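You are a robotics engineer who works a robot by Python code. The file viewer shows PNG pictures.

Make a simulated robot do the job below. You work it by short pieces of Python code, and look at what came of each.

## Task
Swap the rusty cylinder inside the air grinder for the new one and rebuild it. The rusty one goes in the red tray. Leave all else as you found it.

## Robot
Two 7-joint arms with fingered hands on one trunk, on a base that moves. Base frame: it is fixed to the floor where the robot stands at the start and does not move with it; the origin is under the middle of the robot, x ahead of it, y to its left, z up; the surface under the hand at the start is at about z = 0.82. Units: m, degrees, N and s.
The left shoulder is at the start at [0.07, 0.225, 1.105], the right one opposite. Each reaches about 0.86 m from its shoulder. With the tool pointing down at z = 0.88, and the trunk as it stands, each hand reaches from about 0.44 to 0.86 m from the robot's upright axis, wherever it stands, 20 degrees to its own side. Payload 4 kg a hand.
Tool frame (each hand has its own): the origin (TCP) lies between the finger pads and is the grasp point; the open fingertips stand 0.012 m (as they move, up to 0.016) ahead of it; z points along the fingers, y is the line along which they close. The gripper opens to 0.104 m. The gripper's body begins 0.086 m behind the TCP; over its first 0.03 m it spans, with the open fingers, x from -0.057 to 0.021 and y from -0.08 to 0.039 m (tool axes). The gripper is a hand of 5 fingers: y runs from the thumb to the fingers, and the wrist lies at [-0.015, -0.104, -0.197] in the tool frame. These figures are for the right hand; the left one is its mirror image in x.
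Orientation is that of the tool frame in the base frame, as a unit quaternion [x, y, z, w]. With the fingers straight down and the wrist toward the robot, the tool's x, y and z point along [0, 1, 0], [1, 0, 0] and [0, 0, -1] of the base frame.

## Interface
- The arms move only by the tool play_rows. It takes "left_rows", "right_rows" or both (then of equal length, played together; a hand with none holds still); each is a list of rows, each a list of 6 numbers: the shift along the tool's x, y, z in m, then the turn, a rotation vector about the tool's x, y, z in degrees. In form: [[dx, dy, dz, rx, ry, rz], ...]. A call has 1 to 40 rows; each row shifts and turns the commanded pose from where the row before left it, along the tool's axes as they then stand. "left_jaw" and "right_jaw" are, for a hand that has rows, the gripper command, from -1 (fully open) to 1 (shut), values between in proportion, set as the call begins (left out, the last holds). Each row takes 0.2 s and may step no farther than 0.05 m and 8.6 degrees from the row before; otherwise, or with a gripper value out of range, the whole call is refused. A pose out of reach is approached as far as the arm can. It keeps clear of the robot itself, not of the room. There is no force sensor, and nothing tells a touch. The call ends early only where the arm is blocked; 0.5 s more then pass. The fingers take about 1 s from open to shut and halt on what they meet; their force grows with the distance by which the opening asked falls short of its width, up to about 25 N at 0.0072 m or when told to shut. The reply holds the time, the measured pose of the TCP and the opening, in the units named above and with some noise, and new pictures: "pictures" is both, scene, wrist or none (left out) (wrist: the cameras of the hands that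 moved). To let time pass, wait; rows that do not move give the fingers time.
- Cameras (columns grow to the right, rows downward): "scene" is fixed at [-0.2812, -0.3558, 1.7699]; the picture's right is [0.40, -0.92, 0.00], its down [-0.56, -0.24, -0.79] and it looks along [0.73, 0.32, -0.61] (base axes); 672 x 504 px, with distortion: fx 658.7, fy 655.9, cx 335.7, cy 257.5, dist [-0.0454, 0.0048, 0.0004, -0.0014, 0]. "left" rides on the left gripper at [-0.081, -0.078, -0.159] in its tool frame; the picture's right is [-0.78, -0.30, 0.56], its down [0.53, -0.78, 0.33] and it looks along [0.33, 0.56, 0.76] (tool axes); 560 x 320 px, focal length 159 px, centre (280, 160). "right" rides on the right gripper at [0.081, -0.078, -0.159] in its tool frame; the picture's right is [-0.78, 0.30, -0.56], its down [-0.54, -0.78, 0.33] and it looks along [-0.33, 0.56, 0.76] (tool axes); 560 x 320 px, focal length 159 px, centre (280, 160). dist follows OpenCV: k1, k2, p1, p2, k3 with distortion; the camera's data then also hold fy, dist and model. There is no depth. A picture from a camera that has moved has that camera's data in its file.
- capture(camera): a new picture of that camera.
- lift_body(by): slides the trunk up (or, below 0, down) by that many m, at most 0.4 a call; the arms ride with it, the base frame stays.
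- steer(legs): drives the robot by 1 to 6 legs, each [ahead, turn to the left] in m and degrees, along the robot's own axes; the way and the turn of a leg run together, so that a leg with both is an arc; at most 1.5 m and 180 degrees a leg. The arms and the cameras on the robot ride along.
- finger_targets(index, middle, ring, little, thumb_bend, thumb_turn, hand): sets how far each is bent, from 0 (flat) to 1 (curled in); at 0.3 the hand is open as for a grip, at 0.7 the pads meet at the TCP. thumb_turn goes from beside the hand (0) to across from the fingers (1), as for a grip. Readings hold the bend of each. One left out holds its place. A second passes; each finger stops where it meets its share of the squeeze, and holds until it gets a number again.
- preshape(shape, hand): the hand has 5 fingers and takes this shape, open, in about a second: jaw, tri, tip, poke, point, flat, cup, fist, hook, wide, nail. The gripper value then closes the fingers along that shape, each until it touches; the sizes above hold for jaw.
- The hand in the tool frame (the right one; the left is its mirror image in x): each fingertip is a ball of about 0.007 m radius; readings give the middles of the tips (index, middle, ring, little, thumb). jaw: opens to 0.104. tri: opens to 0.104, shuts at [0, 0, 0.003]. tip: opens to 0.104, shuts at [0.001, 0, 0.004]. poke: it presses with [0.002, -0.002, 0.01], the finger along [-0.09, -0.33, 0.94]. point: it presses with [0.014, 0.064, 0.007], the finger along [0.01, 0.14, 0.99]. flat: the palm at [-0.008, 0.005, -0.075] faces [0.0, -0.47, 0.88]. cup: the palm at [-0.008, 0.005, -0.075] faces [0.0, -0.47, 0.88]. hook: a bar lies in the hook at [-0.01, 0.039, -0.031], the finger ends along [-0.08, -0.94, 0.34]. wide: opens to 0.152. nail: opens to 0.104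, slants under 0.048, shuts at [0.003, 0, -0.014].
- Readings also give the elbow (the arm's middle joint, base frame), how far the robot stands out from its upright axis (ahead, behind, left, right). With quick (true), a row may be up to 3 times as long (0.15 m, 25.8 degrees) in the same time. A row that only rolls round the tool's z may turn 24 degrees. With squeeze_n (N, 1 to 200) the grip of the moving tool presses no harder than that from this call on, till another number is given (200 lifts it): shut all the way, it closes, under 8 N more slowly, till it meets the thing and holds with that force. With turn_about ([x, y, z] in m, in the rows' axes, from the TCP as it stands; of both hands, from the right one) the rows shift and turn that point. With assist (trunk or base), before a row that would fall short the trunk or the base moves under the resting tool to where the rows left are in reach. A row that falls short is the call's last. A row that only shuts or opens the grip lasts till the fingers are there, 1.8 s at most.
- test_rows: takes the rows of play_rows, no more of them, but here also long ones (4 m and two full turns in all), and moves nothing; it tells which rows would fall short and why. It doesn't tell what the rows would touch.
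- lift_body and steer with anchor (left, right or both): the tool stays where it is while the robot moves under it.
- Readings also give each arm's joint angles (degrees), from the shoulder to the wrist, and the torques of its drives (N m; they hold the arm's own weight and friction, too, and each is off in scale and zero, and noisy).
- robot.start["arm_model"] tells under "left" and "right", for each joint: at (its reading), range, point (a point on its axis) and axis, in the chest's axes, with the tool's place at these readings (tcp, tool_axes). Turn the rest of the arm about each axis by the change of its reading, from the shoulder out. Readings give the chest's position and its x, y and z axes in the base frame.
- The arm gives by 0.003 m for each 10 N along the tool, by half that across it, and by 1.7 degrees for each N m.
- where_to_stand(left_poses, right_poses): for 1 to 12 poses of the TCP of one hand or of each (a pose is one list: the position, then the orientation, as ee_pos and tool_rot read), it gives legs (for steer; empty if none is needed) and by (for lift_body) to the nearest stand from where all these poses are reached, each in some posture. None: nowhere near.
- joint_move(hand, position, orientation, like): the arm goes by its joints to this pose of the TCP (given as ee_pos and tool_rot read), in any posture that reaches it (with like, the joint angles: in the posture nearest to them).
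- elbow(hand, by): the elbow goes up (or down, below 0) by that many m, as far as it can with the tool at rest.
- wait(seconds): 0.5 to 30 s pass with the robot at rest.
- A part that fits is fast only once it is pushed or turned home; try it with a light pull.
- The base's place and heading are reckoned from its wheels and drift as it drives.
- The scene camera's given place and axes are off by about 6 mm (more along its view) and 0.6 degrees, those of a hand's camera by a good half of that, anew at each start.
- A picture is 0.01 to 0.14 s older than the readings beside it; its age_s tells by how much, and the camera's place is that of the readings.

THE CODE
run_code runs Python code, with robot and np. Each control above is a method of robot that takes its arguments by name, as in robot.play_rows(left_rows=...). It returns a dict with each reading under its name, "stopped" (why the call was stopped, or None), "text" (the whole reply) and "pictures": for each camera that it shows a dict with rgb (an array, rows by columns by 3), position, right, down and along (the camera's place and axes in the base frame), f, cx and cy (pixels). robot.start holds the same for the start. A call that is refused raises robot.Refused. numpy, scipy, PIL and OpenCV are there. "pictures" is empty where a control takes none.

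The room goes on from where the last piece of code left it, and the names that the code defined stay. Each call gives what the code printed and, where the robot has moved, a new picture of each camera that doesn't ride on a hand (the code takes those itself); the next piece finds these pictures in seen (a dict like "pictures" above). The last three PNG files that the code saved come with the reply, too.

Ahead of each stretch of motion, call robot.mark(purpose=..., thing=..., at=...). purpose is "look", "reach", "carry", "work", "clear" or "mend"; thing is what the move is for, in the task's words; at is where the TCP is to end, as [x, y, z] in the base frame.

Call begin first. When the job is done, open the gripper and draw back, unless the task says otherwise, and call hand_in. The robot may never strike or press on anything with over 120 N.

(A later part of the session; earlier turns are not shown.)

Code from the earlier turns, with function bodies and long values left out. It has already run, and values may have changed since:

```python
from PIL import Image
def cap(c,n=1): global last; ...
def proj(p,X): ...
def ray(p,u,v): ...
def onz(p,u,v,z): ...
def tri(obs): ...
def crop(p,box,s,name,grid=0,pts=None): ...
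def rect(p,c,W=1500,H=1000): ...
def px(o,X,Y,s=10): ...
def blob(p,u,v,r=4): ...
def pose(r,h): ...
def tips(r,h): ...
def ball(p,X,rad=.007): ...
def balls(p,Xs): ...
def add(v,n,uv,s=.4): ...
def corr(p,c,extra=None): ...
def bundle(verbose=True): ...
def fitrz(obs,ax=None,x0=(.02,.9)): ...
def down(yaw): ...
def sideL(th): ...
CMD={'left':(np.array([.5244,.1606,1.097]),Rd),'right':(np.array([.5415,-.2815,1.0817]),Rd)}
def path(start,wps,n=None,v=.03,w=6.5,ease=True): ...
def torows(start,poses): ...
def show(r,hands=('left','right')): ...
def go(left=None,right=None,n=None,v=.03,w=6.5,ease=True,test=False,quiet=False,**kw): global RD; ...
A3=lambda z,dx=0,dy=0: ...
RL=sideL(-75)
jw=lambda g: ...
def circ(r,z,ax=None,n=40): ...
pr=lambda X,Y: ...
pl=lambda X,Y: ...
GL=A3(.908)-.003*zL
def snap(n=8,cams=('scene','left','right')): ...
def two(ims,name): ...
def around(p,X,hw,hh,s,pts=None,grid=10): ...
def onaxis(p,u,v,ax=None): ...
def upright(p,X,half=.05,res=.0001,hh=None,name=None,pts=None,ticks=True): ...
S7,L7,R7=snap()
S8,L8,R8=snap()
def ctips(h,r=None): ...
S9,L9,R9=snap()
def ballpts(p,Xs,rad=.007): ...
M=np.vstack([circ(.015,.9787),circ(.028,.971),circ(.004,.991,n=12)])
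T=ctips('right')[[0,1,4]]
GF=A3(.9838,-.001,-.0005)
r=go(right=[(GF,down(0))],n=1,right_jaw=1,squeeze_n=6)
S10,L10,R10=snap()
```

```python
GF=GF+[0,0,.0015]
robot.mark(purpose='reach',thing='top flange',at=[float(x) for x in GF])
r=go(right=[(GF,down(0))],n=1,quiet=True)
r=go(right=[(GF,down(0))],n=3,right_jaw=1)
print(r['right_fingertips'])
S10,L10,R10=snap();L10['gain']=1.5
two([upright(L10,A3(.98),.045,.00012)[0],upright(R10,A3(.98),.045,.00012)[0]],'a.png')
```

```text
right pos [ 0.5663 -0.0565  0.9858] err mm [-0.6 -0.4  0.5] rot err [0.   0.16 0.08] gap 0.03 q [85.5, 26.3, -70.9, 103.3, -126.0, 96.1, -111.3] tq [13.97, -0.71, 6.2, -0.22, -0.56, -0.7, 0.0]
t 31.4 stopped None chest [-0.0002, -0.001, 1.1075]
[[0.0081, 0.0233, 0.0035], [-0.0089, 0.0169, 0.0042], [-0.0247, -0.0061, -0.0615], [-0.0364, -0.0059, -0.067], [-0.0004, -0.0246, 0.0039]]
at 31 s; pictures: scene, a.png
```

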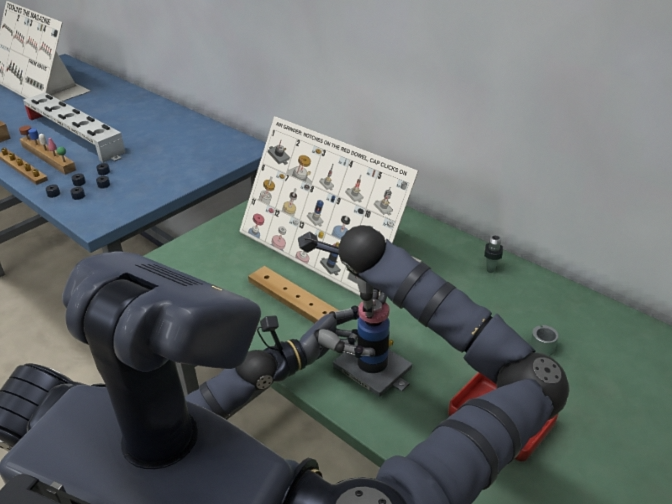

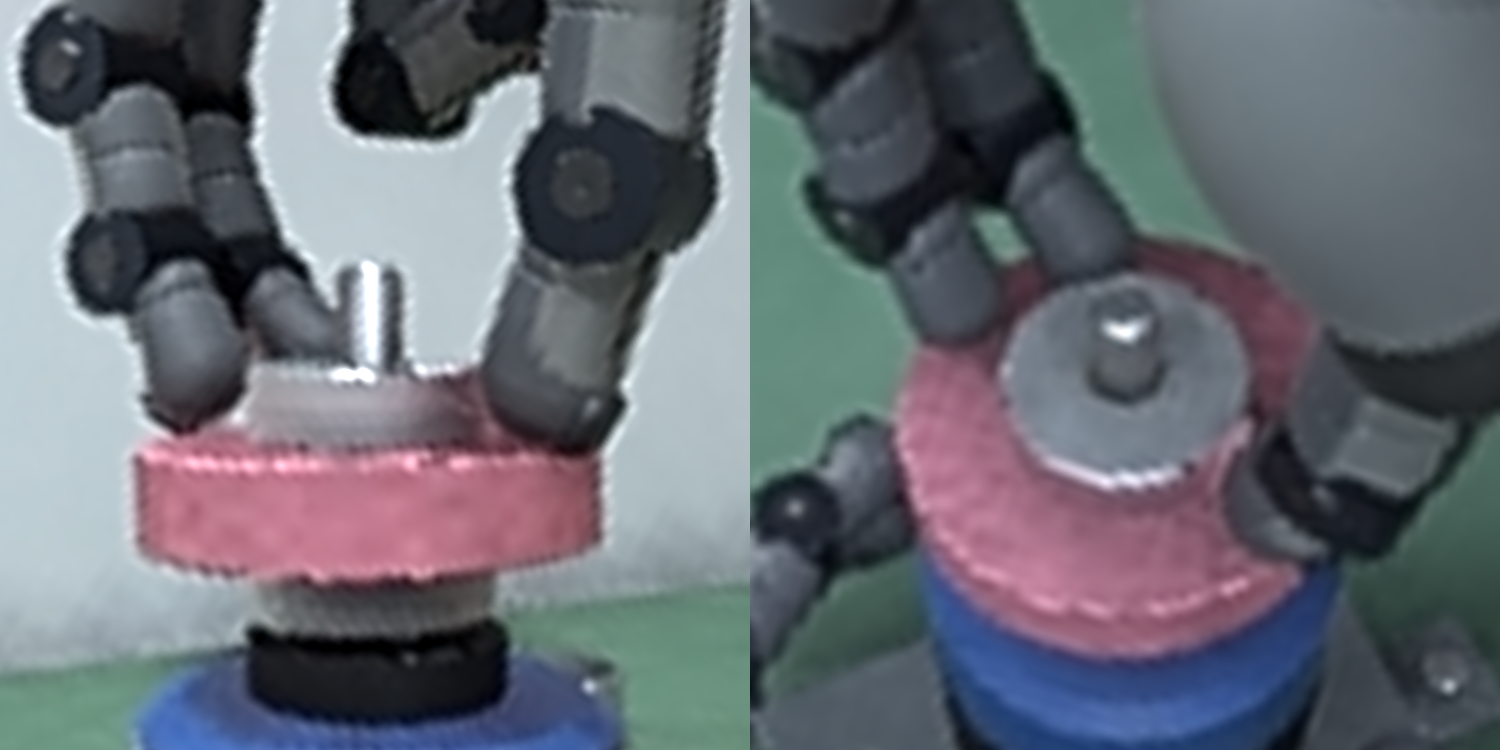

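```python
r=robot.wait(seconds=1);RD=r;show(r,['right']);print(r['right_fingertips'],r['right_bend'])
S11,L11,R11=snap(14);L11['gain']=1.5
T=ctips('right')[[0,1,4]]
two([upright(L11,A3(.98),.036,.0001,pts=np.vstack([ballpts(L11,T)]))[0],upright(R11,A3(.98),.036,.0001,pts=np.vstack([ballpts(R11,T),circ(.015,.98)]))[0]],'a.png')
d=lambda a,b:Image.fromarray(np.clip(128+3*(a['rgbf']-b['rgbf']),0,255).astype(np.uint8)).crop((335,285,415,395)).resize((640,880),Image.BICUBIC)
two([d(S8,S7),d(S9,S7)],'d.png')
```

```text
right pos [ 0.5661 -0.0568  0.9858] err mm [-0.8 -0.7  0.5] rot err [0.   0.16 0.08] gap 0.0307 q [85.5, 26.3, -70.9, 103.3, -126.0, 96.1, -111.3] tq [13.84, -0.98, 6.32, -0.27, -0.65, -0.93, 0.0]
t 32.4 stopped None chest [-0.0003, -0.0011, 1.1075]
[[0.0076, 0.0208, 0.003], [-0.0089, 0.0169, 0.0042], [-0.025, -0.0037, -0.0647], [-0.037, -0.0067, -0.0699], [-0.0004, -0.0246, 0.0039]] [0.6, 0.62, 1.0, 1.0, 0.56, 1.0]
at 53 s; pictures: scene, a.png, d.png
```

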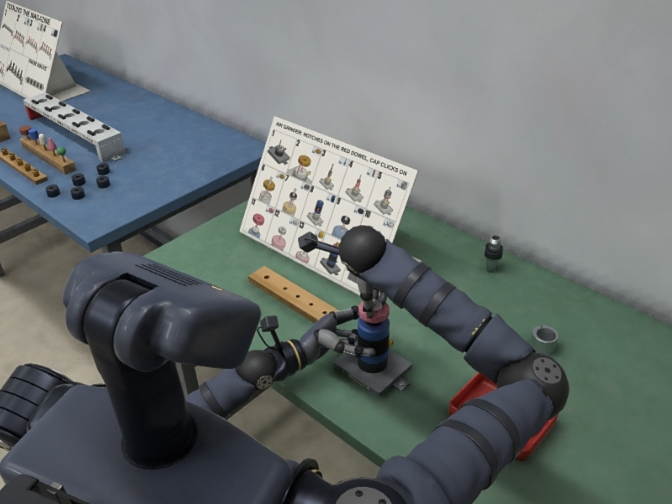

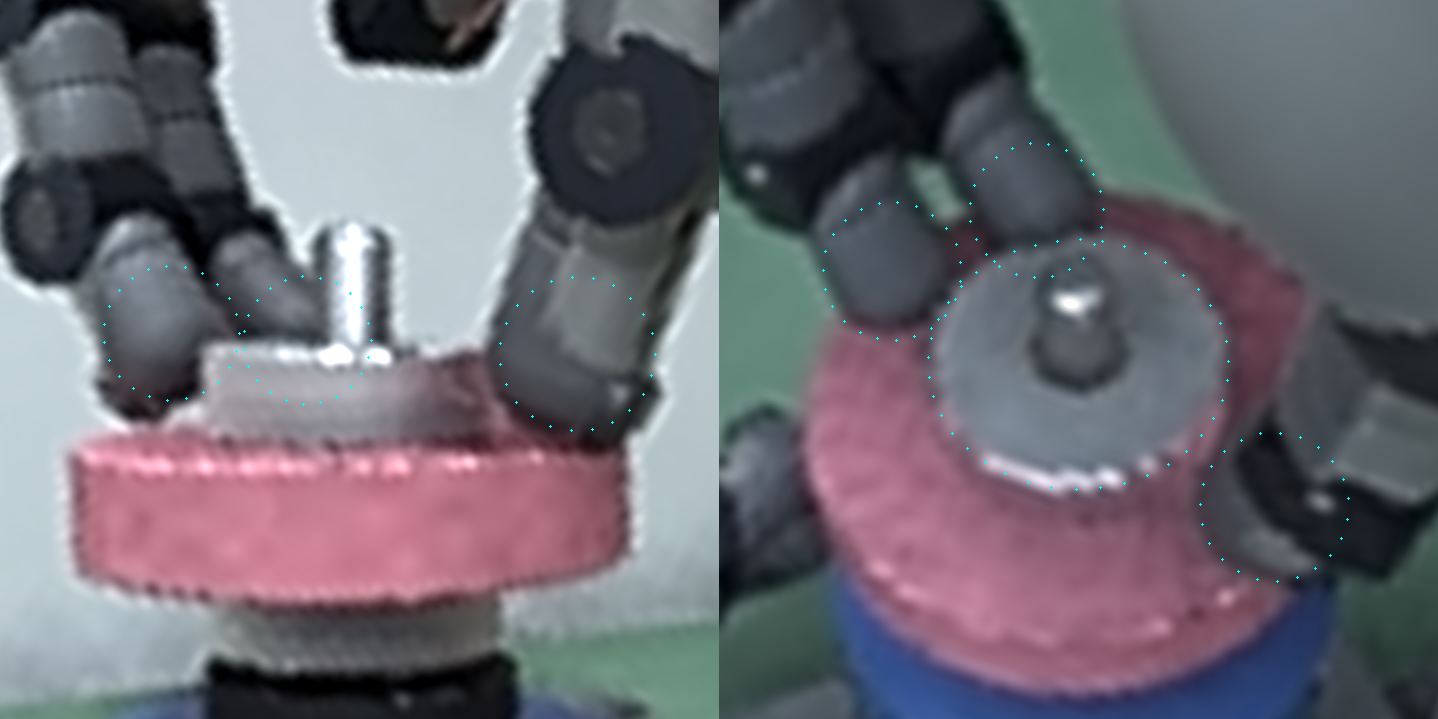

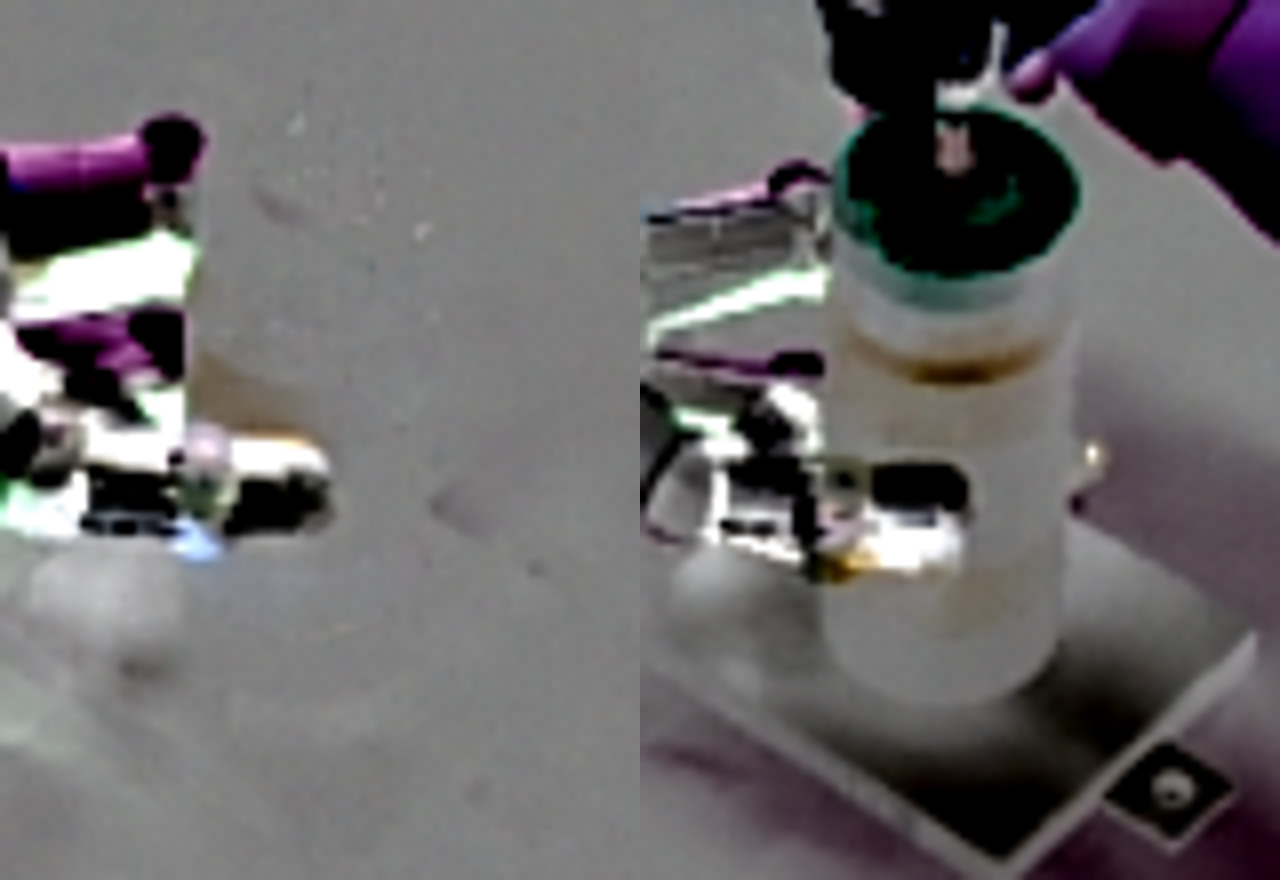

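```python
robot.mark(purpose='carry',thing='top flange, off the spindle',at=[float(x) for x in GF+[0,0,.008]])
r=go(right=[(GF+[0,0,.008],down(0))],n=3)
print(r['right_fingertips'])
L12,R12=snap(5,['left','right']);L12['gain']=1.5
two([upright(L12,A3(.98),.036,.0001)[0],upright(R12,A3(.988),.036,.0001)[0]],'a.png')
```

```text
right pos [ 0.5666 -0.0558  0.9947] err mm [-0.3  0.3  1.4] rot err [0.08 0.08 0.16] gap 0.0246 q [86.5, 26.1, -70.4, 102.9, -125.2, 96.6, -111.6] tq [13.26, -0.52, 5.92, -0.06, -0.42, -0.25, -0.08]
t 54.8 stopped None chest [0.0001, -0.0009, 1.1075]
[[0.0087, 0.0209, 0.0042], [-0.0095, 0.0134, 0.0028], [-0.026, -0.0068, -0.0597], [-0.0355, -0.0076, -0.0648], [0.0, -0.0192, 0.0015]]
at 55 s; pictures: scene, a.png
```

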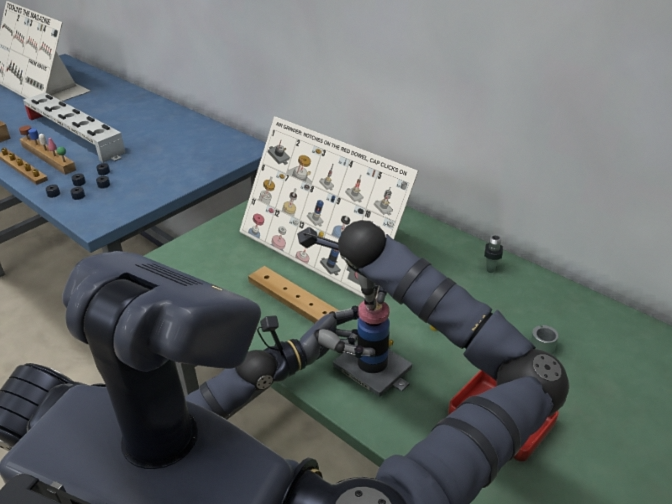

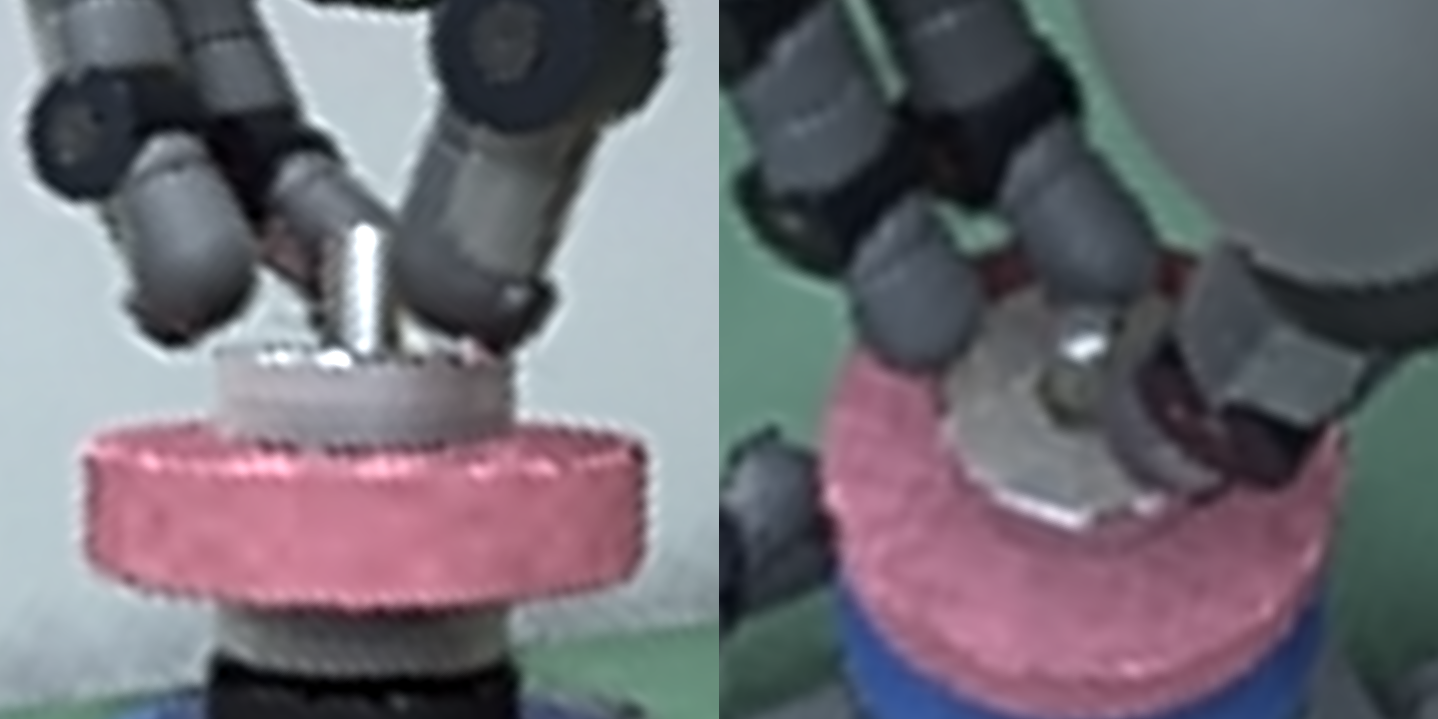

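```python
robot.mark(purpose='mend',thing='top flange, grip anew with the nails',at=[float(x) for x in A3(.99)])
r=go(right=[(A3(1.015),down(0))],n=3,right_jaw=jw(.05),quiet=True)
r=robot.preshape(shape='nail',hand='right');print(r['right_fingertips'],r['right_finger_gap'])
r=go(right=[(A3(1.0,0,-.002),down(0))],n=5,right_jaw=jw(.040))
print(r['right_fingertips'])
L13,R13=snap(8,['left','right']);L13['gain']=1.5
T=ctips('right')[[0,4]]
M=np.vstack([circ(.015,.980),circ(.028,.9716),circ(.004,.9925,n=12)])
two([upright(L13,A3(.99),.045,.00012,pts=np.vstack([M,ballpts(L13,T)]))[0],upright(R13,A3(.985),.045,.00012,pts=np.vstack([M,ballpts(R13,T)]))[0]],'a.png')
```

```text
[[0.0008, 0.0571, 0.0029], [-0.009, -0.003, -0.0447], [-0.0245, -0.0062, -0.055], [-0.0366, -0.0079, -0.062], [0.0005, -0.0588, 0.0016]] 0.102
right pos [ 0.5675 -0.0586  1.0015] err mm [-0.4 -1.   1.5] rot err [0.08 0.08 0.08] gap 0.0415 q [87.2, 26.2, -70.3, 102.7, -124.5, 96.8, -111.9] tq [13.55, -0.8, 5.73, -0.25, -0.35, -0.26, -0.12]
t 58.8 stopped None chest [0.0001, -0.0008, 1.1075]
[[0.0011, 0.0275, -0.0137], [-0.0092, -0.0041, -0.0477], [-0.0252, -0.0068, -0.0556], [-0.0357, -0.008, -0.0631], [0.0008, -0.0279, -0.0147]]
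at 59 s; pictures: scene, a.png
```

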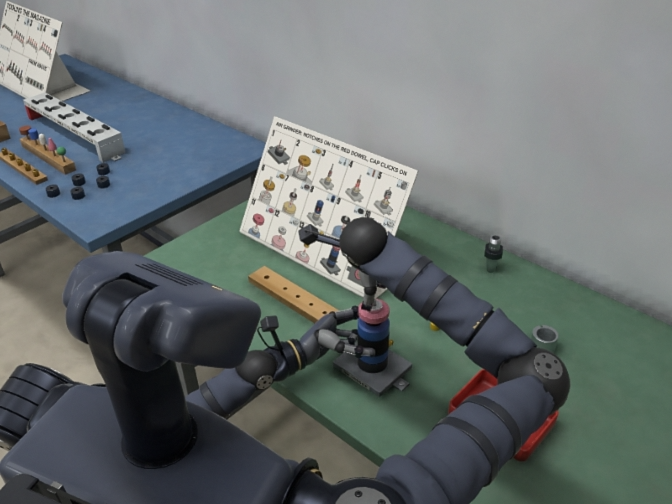

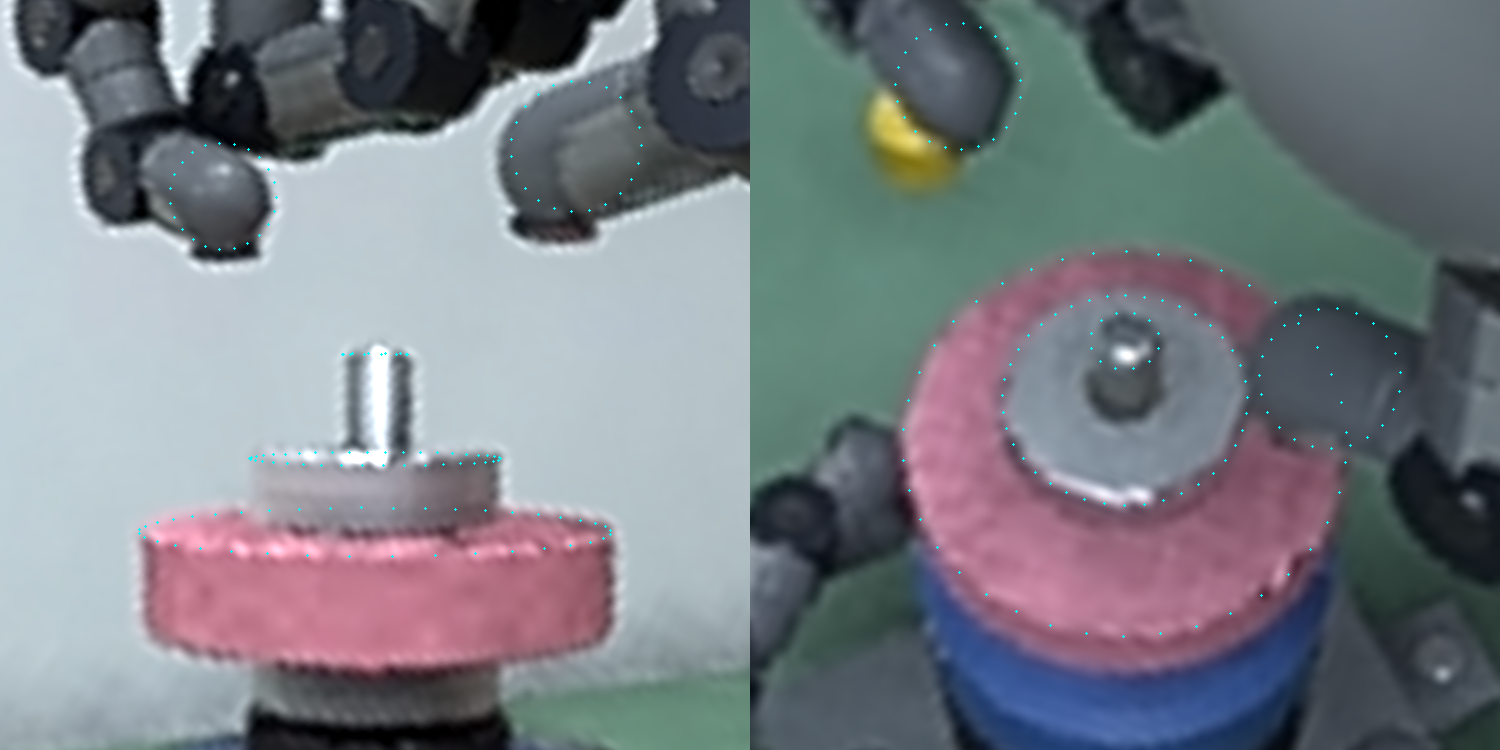

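```python
GF=A3(.9660,-.0013,-.0023)
robot.mark(purpose='mend',thing='top flange, grip anew with the nails',at=[float(x) for x in GF])
r=go(right=[(GF+[0,0,.012],down(0)),(GF,down(0))],n=7,right_jaw=jw(.035))
print(r['right_fingertips'])
La,Ra=snap(5,['left','right']);La['gain']=1.5
r=go(right=[(GF,down(0))],n=4,right_jaw=1,squeeze_n=12)
print(r['right_fingertips'])
Lb,Rb=snap(5,['left','right']);Lb['gain']=1.5
two([upright(La,A3(.98),.036,.0001)[0],upright(Ra,A3(.98),.036,.0001)[0]],'a.png')
two([upright(Lb,A3(.98),.036,.0001)[0],upright(Rb,A3(.98),.036,.0001)[0]],'b.png')
```

```text
right pos [ 0.5667 -0.0583  0.967 ] err mm [ 0.1 -0.4  1. ] rot err [0.   0.   0.08] gap 0.0355 q [84.1, 27.3, -72.6, 104.4, -127.4, 94.2, -110.3] tq [12.3, -0.43, 5.1, -0.44, -0.26, -0.25, -0.15]
t 60.6 stopped None chest [-0.0001, -0.0008, 1.1075]
[[0.0016, 0.0257, -0.0133], [-0.0091, -0.0035, -0.0469], [-0.0252, -0.0068, -0.0556], [-0.036, -0.0078, -0.0622], [0.0016, -0.0246, -0.0153]]
right pos [ 0.5667 -0.0584  0.9667] err mm [ 0.1 -0.5  0.7] rot err [0.08 0.08 0.08] gap 0.0245 q [84.1, 27.3, -72.6, 104.4, -127.4, 94.2, -110.3] tq [13.18, -0.85, 5.42, -0.01, -0.2, -0.18, -0.12]
t 61.9 stopped None chest [-0.0002, -0.0008, 1.1075]
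[[0.0025, 0.0199, -0.0138], [-0.0093, -0.0038, -0.0527], [-0.0243, -0.0066, -0.0599], [-0.0357, -0.0081, -0.0665], [0.003, -0.0213, -0.0154]]
at 62 s; pictures: scene, a.png, b.png
```

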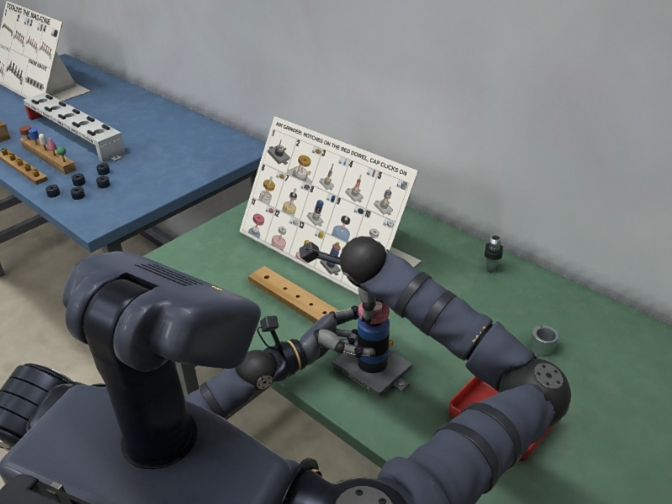

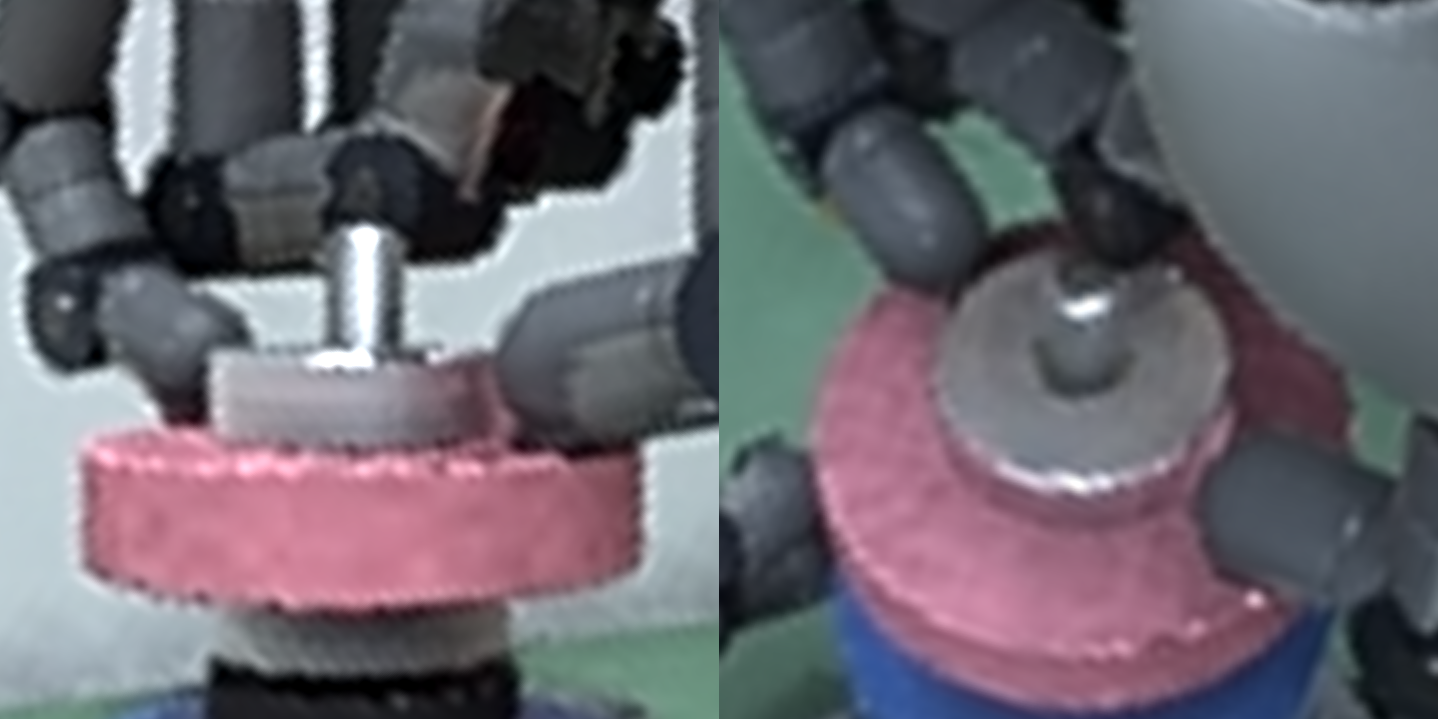

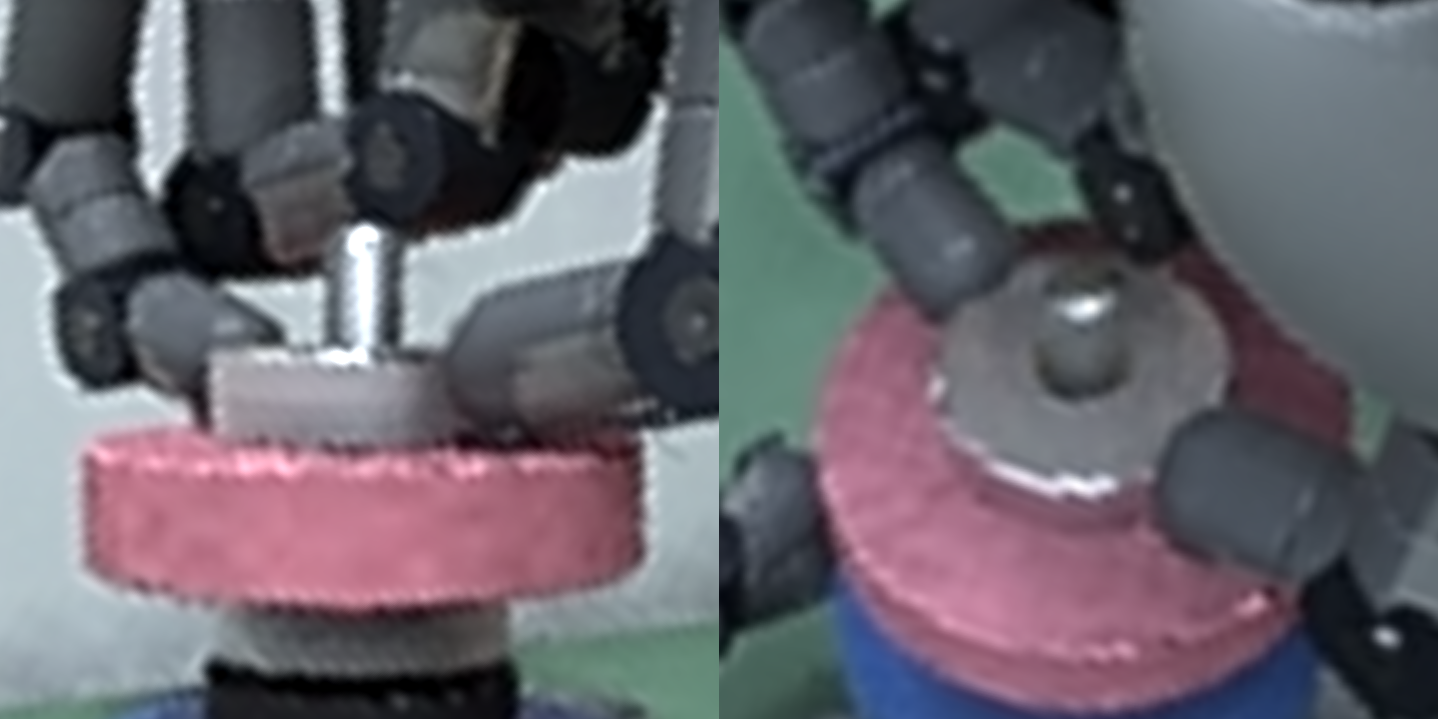

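```python
robot.mark(purpose='carry',thing='top flange, off the spindle',at=[float(x) for x in GF+[0,0,.006]])
r=go(right=[(GF+[0,0,.006],down(0))],n=3)
print(r['right_fingertips'])
La,Ra=snap(5,['left','right']);La['gain']=1.5
two([upright(La,A3(.98),.036,.0001)[0],upright(Ra,A3(.986),.036,.0001)[0]],'a.png')
```

```text
right pos [ 0.5663 -0.0591  0.9722] err mm [-0.3 -1.2  0.2] rot err [0.08 0.08 0.08] gap 0.0239 q [84.6, 27.2, -72.3, 104.2, -126.8, 94.6, -110.5] tq [13.74, -1.34, 6.26, -0.23, -0.38, -0.27, -0.11]
t 62.9 stopped None chest [0.0001, -0.0009, 1.1075]
[[0.0024, 0.0188, -0.0137], [-0.0093, -0.0035, -0.0589], [-0.0255, -0.0048, -0.0651], [-0.0372, -0.0066, -0.0702], [0.0035, -0.0196, -0.0156]]
at 63 s; pictures: scene, a.png
```

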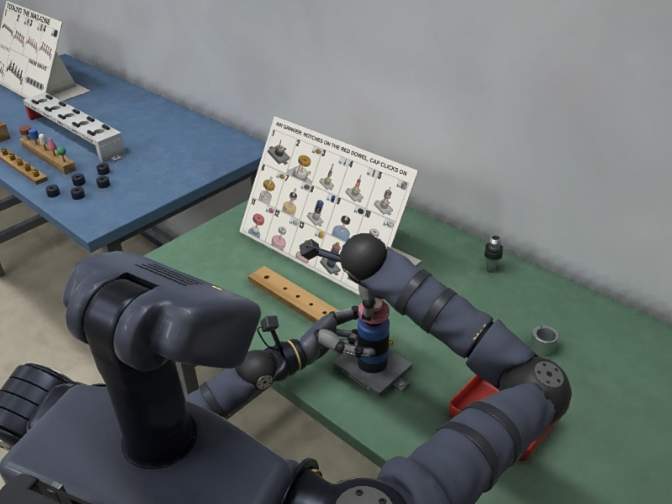

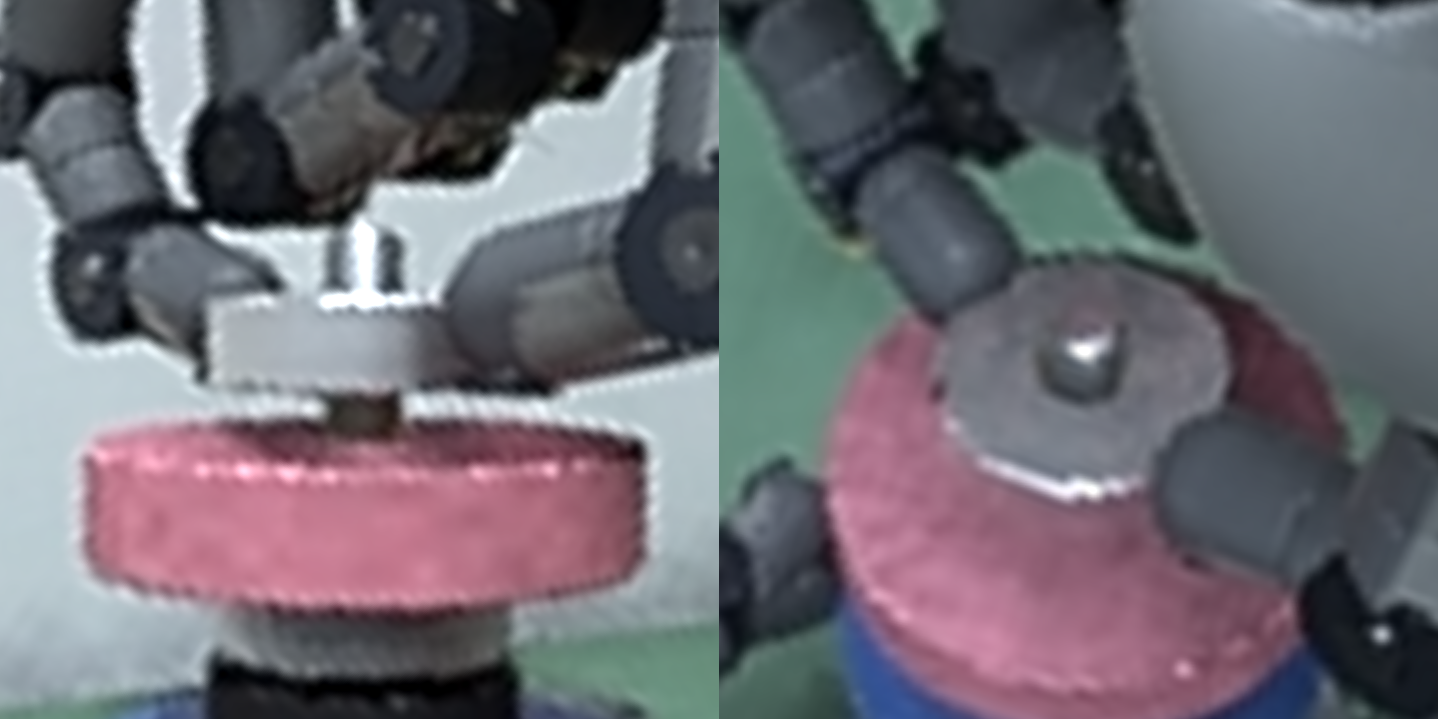

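```python
FAP=np.array([.725,-.182,.8146])
robot.mark(purpose='carry',thing='top flange, to the bench',at=[float(x) for x in FAP])
r=go(right=[(GF+[0,0,.032],down(0))],n=4,squeeze_n=9)
La,Ra=snap(4,['left','right']);La['gain']=1.5
two([upright(La,A3(1.0),.036,.0001)[0],upright(Ra,A3(1.012),.036,.0001)[0]],'a.png')
print(r['right_fingertips'])
if r['right_finger_gap']>.02:
    r=go(right=[(GF+[.04,-.035,.035],down(0)),([.70,-.16,.93],down(0)),(FAP+[0,0,.025],down(0)),(FAP+[0,0,.006],down(0)),(FAP,down(0))],n=17)
    print(r['right_fingertips'])
    Sb,Rb=snap(5,['scene','right'])
    two([upright(Sb,FAP+[0,0,.014],.036,.0001)[0],upright(Rb,FAP+[0,0,.014],.036,.0001)[0]],'b.png')
```

```text
right pos [ 0.5684 -0.0595  0.9996] err mm [ 1.8 -1.6  1.6] rot err [0.08 0.08 0.16] gap 0.0235 q [86.6, 26.3, -69.9, 102.9, -124.9, 97.1, -112.1] tq [13.74, -1.26, 6.03, -0.51, -0.33, -0.17, -0.08]
t 64.1 stopped None chest [0.0001, -0.0008, 1.1077]
[[0.0018, 0.0194, -0.014], [-0.0093, -0.0035, -0.0589], [-0.0248, -0.0038, -0.066], [-0.0371, -0.005, -0.0713], [0.0024, -0.0202, -0.0151]]
right pos [ 0.7259 -0.1826  0.8156] err mm [ 0.9 -0.6  1. ] rot err [0.08 0.08 0.16] gap 0.0235 q [72.5, 27.9, -74.4, 65.6, -130.6, 60.7, -138.3] tq [15.57, 0.09, 5.19, 1.28, -0.23, -0.65, -0.04]
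t 68.0 stopped None chest [-0.0007, 0.0008, 1.1042]
[[0.0018, 0.0194, -0.014], [-0.0093, -0.0035, -0.0589], [-0.0248, -0.0038, -0.066], [-0.0371, -0.005, -0.0713], [0.0024, -0.0202, -0.0151]]
at 68 s; pictures: scene, a.png, b.png
```

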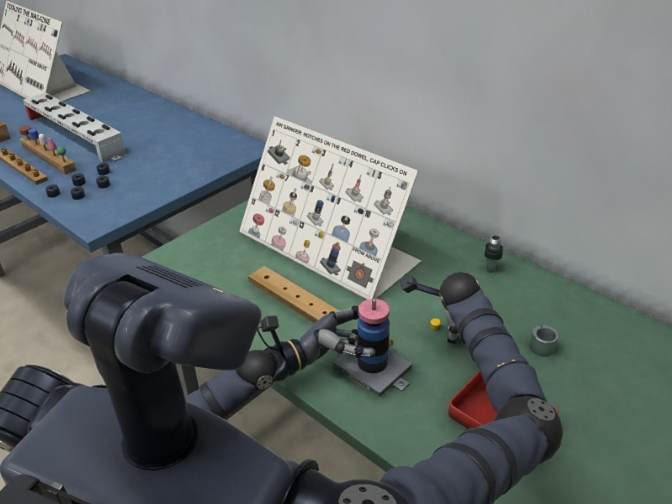

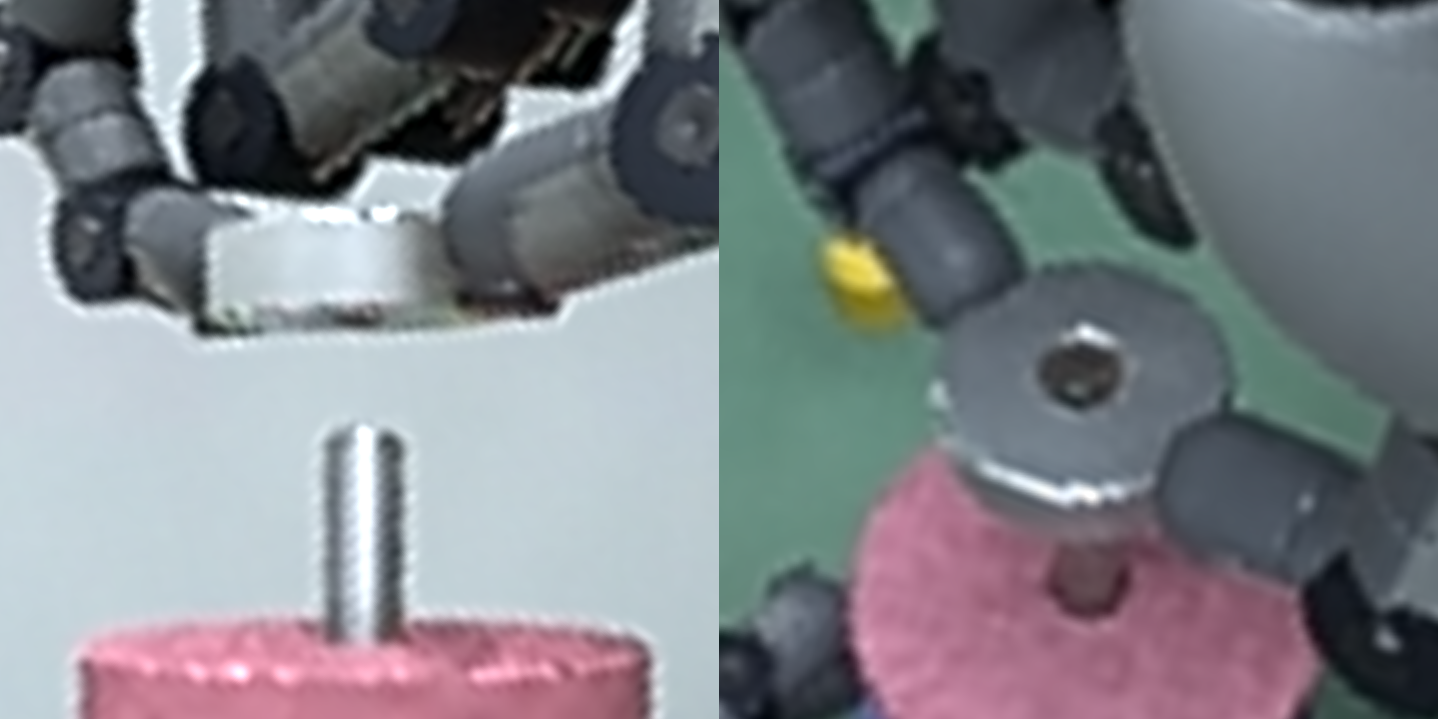

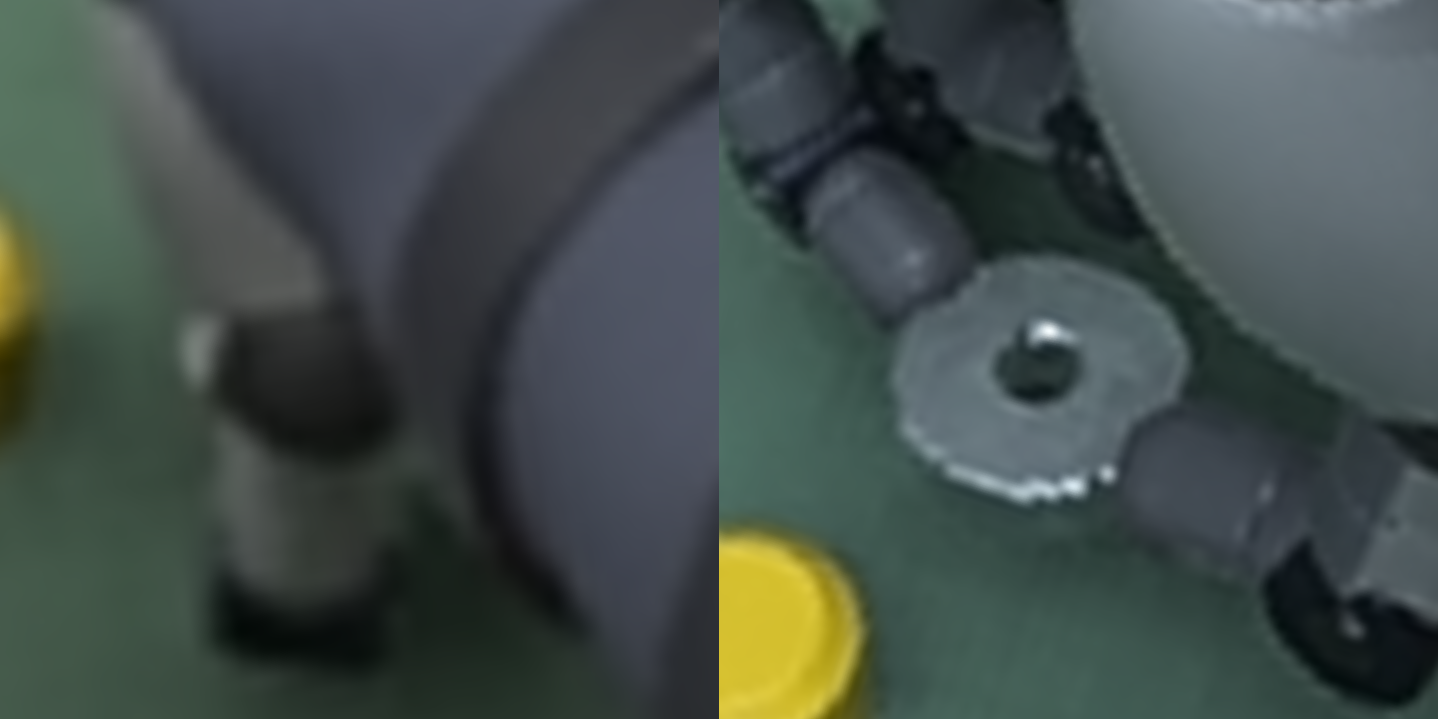

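```python
robot.mark(purpose='clear',thing='top flange',at=[float(x) for x in FAP+[0,0,.07]])
r=go(right=[(FAP,down(0))],n=2,right_jaw=jw(.039),quiet=True)
RFA=snap(6,['right'])[0]
r=go(right=[(FAP+[0,0,.025],down(0)),(FAP+[-.005,.0,.10],down(0))],n=5,quiet=True)
RFA2=snap(6,['right'])[0]
GW=A3(.972,-.0015,-.0003)
robot.mark(purpose='reach',thing='wheel',at=[float(x) for x in GW])
r=robot.preshape(shape='tri',hand='right')
r=go(right=[([.65,-.125,1.02],down(0)),(GW+[0,0,.05],down(0)),(GW,down(0))],n=13,right_jaw=jw(.068))
print(r['right_fingertips'])
Sa,La,Ra=snap(6);La['gain']=1.5
T=ctips('right')[[0,1,4]]
M=np.vstack([circ(.028,.9716),circ(.004,.9925,n=12)])
two([upright(La,A3(.97),.05,.00014,pts=np.vstack([M,ballpts(La,T)]))[0],upright(Ra,A3(.97),.05,.00014,pts=np.vstack([M,ballpts(Ra,T)]))[0]],'a.png')
two([upright(RFA,FAP+[0,0,.014],.036,.00015)[0],upright(RFA2,FAP+[0,0,.014],.036,.00015)[0],upright(Sa,FAP+[0,0,.014],.036,.00015)[0]],'b.png')
```

```text
right pos [ 0.5661 -0.0579  0.9731] err mm [-0.3 -2.   1.1] rot err [0.08 0.08 0.08] gap 0.0687 q [84.4, 26.7, -71.9, 104.1, -127.1, 95.0, -110.6] tq [13.28, -0.5, 5.79, 0.15, -0.41, -0.38, -0.06]
t 75.1 stopped None chest [0.0007, -0.0003, 1.1082]
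[[0.0082, 0.0412, 0.0053], [-0.0084, 0.042, 0.004], [-0.0249, -0.0071, -0.0549], [-0.0362, -0.008, -0.0615], [0.0003, -0.0407, 0.0035]]
at 75 s; pictures: scene, a.png, b.png
```

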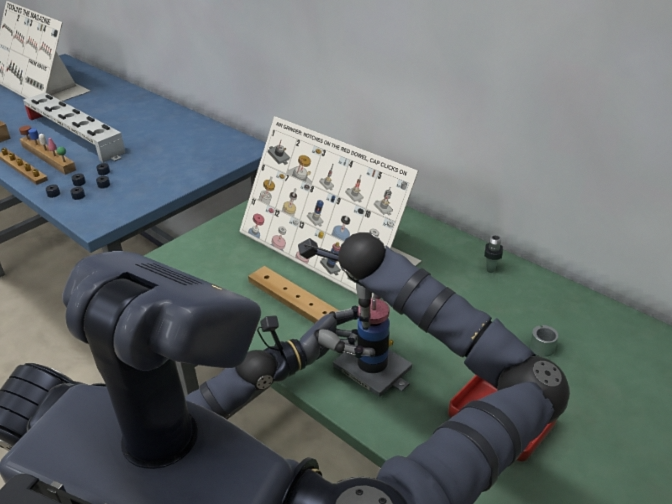

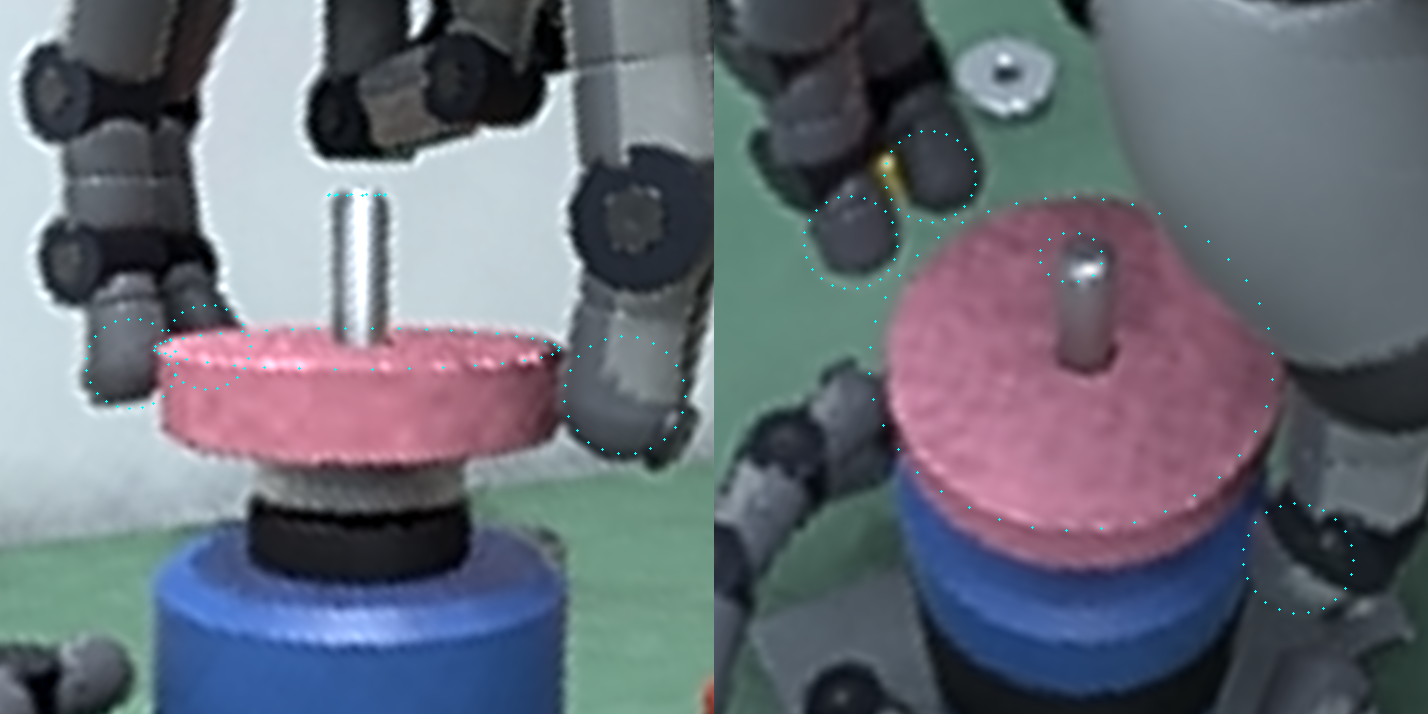

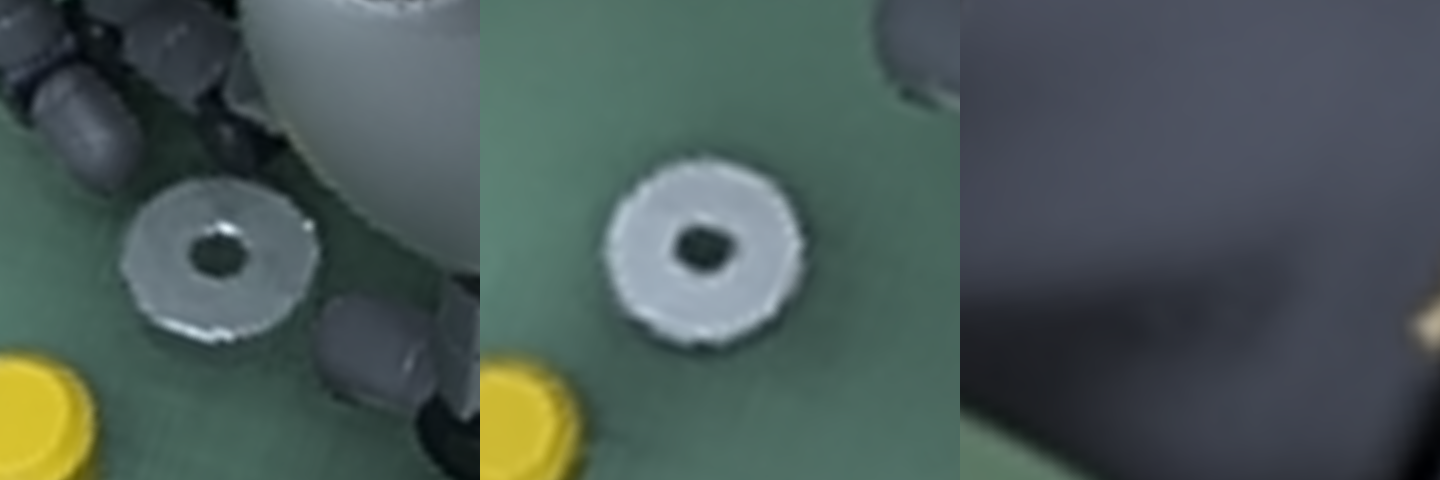

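```python
robot.mark(purpose='reach',thing='wheel',at=[float(x) for x in GW])
r=go(right=[(GW,down(0))],n=4,right_jaw=1,squeeze_n=9)
print(r['right_fingertips'])
LW0,RW0=snap(4,['left','right']);LW0['gain']=1.5
robot.mark(purpose='carry',thing='wheel, off the spindle',at=[float(x) for x in GW+[0,0,.045]])
r=go(right=[(GW+[0,0,.012],down(0))],n=4)
print(r['right_fingertips'])
La,Ra=snap(4,['left','right']);La['gain']=1.5
two([upright(LW0,A3(.97),.05,.00014)[0],upright(RW0,A3(.97),.05,.00014)[0]],'a.png')
two([upright(La,A3(.97),.05,.00014)[0],upright(Ra,A3(.982),.05,.00014)[0]],'b.png')
```

```text
right pos [ 0.5662 -0.0581  0.973 ] err mm [-0.2 -2.2  1. ] rot err [0.08 0.08 0.08] gap 0.0489 q [84.4, 26.7, -71.9, 104.0, -127.1, 95.0, -110.6] tq [13.81, -0.86, 6.24, -0.07, -0.37, -0.3, -0.05]
t 77.0 stopped None chest [0.0005, -0.0003, 1.1081]
[[0.0077, 0.031, 0.0036], [-0.0091, 0.0312, 0.0036], [-0.0247, -0.0067, -0.0617], [-0.0359, -0.0086, -0.0667], [-0.0003, -0.0343, 0.0031]]
right pos [ 0.5661 -0.0559  0.9835] err mm [-0.3  0.  -0.5] rot err [0.08 0.08 0.08] gap 0.0483 q [85.6, 26.4, -71.3, 103.6, -126.0, 95.9, -110.9] tq [14.06, -0.65, 6.46, -0.24, -0.35, -0.52, -0.1]
t 78.4 stopped None chest [0.0006, -0.0003, 1.1081]
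[[0.0077, 0.031, 0.0036], [-0.0091, 0.0312, 0.0036], [-0.0246, -0.005, -0.0651], [-0.0371, -0.0061, -0.0693], [0.0003, -0.0333, 0.0038]]
at 78 s; pictures: scene, a.png, b.png
```

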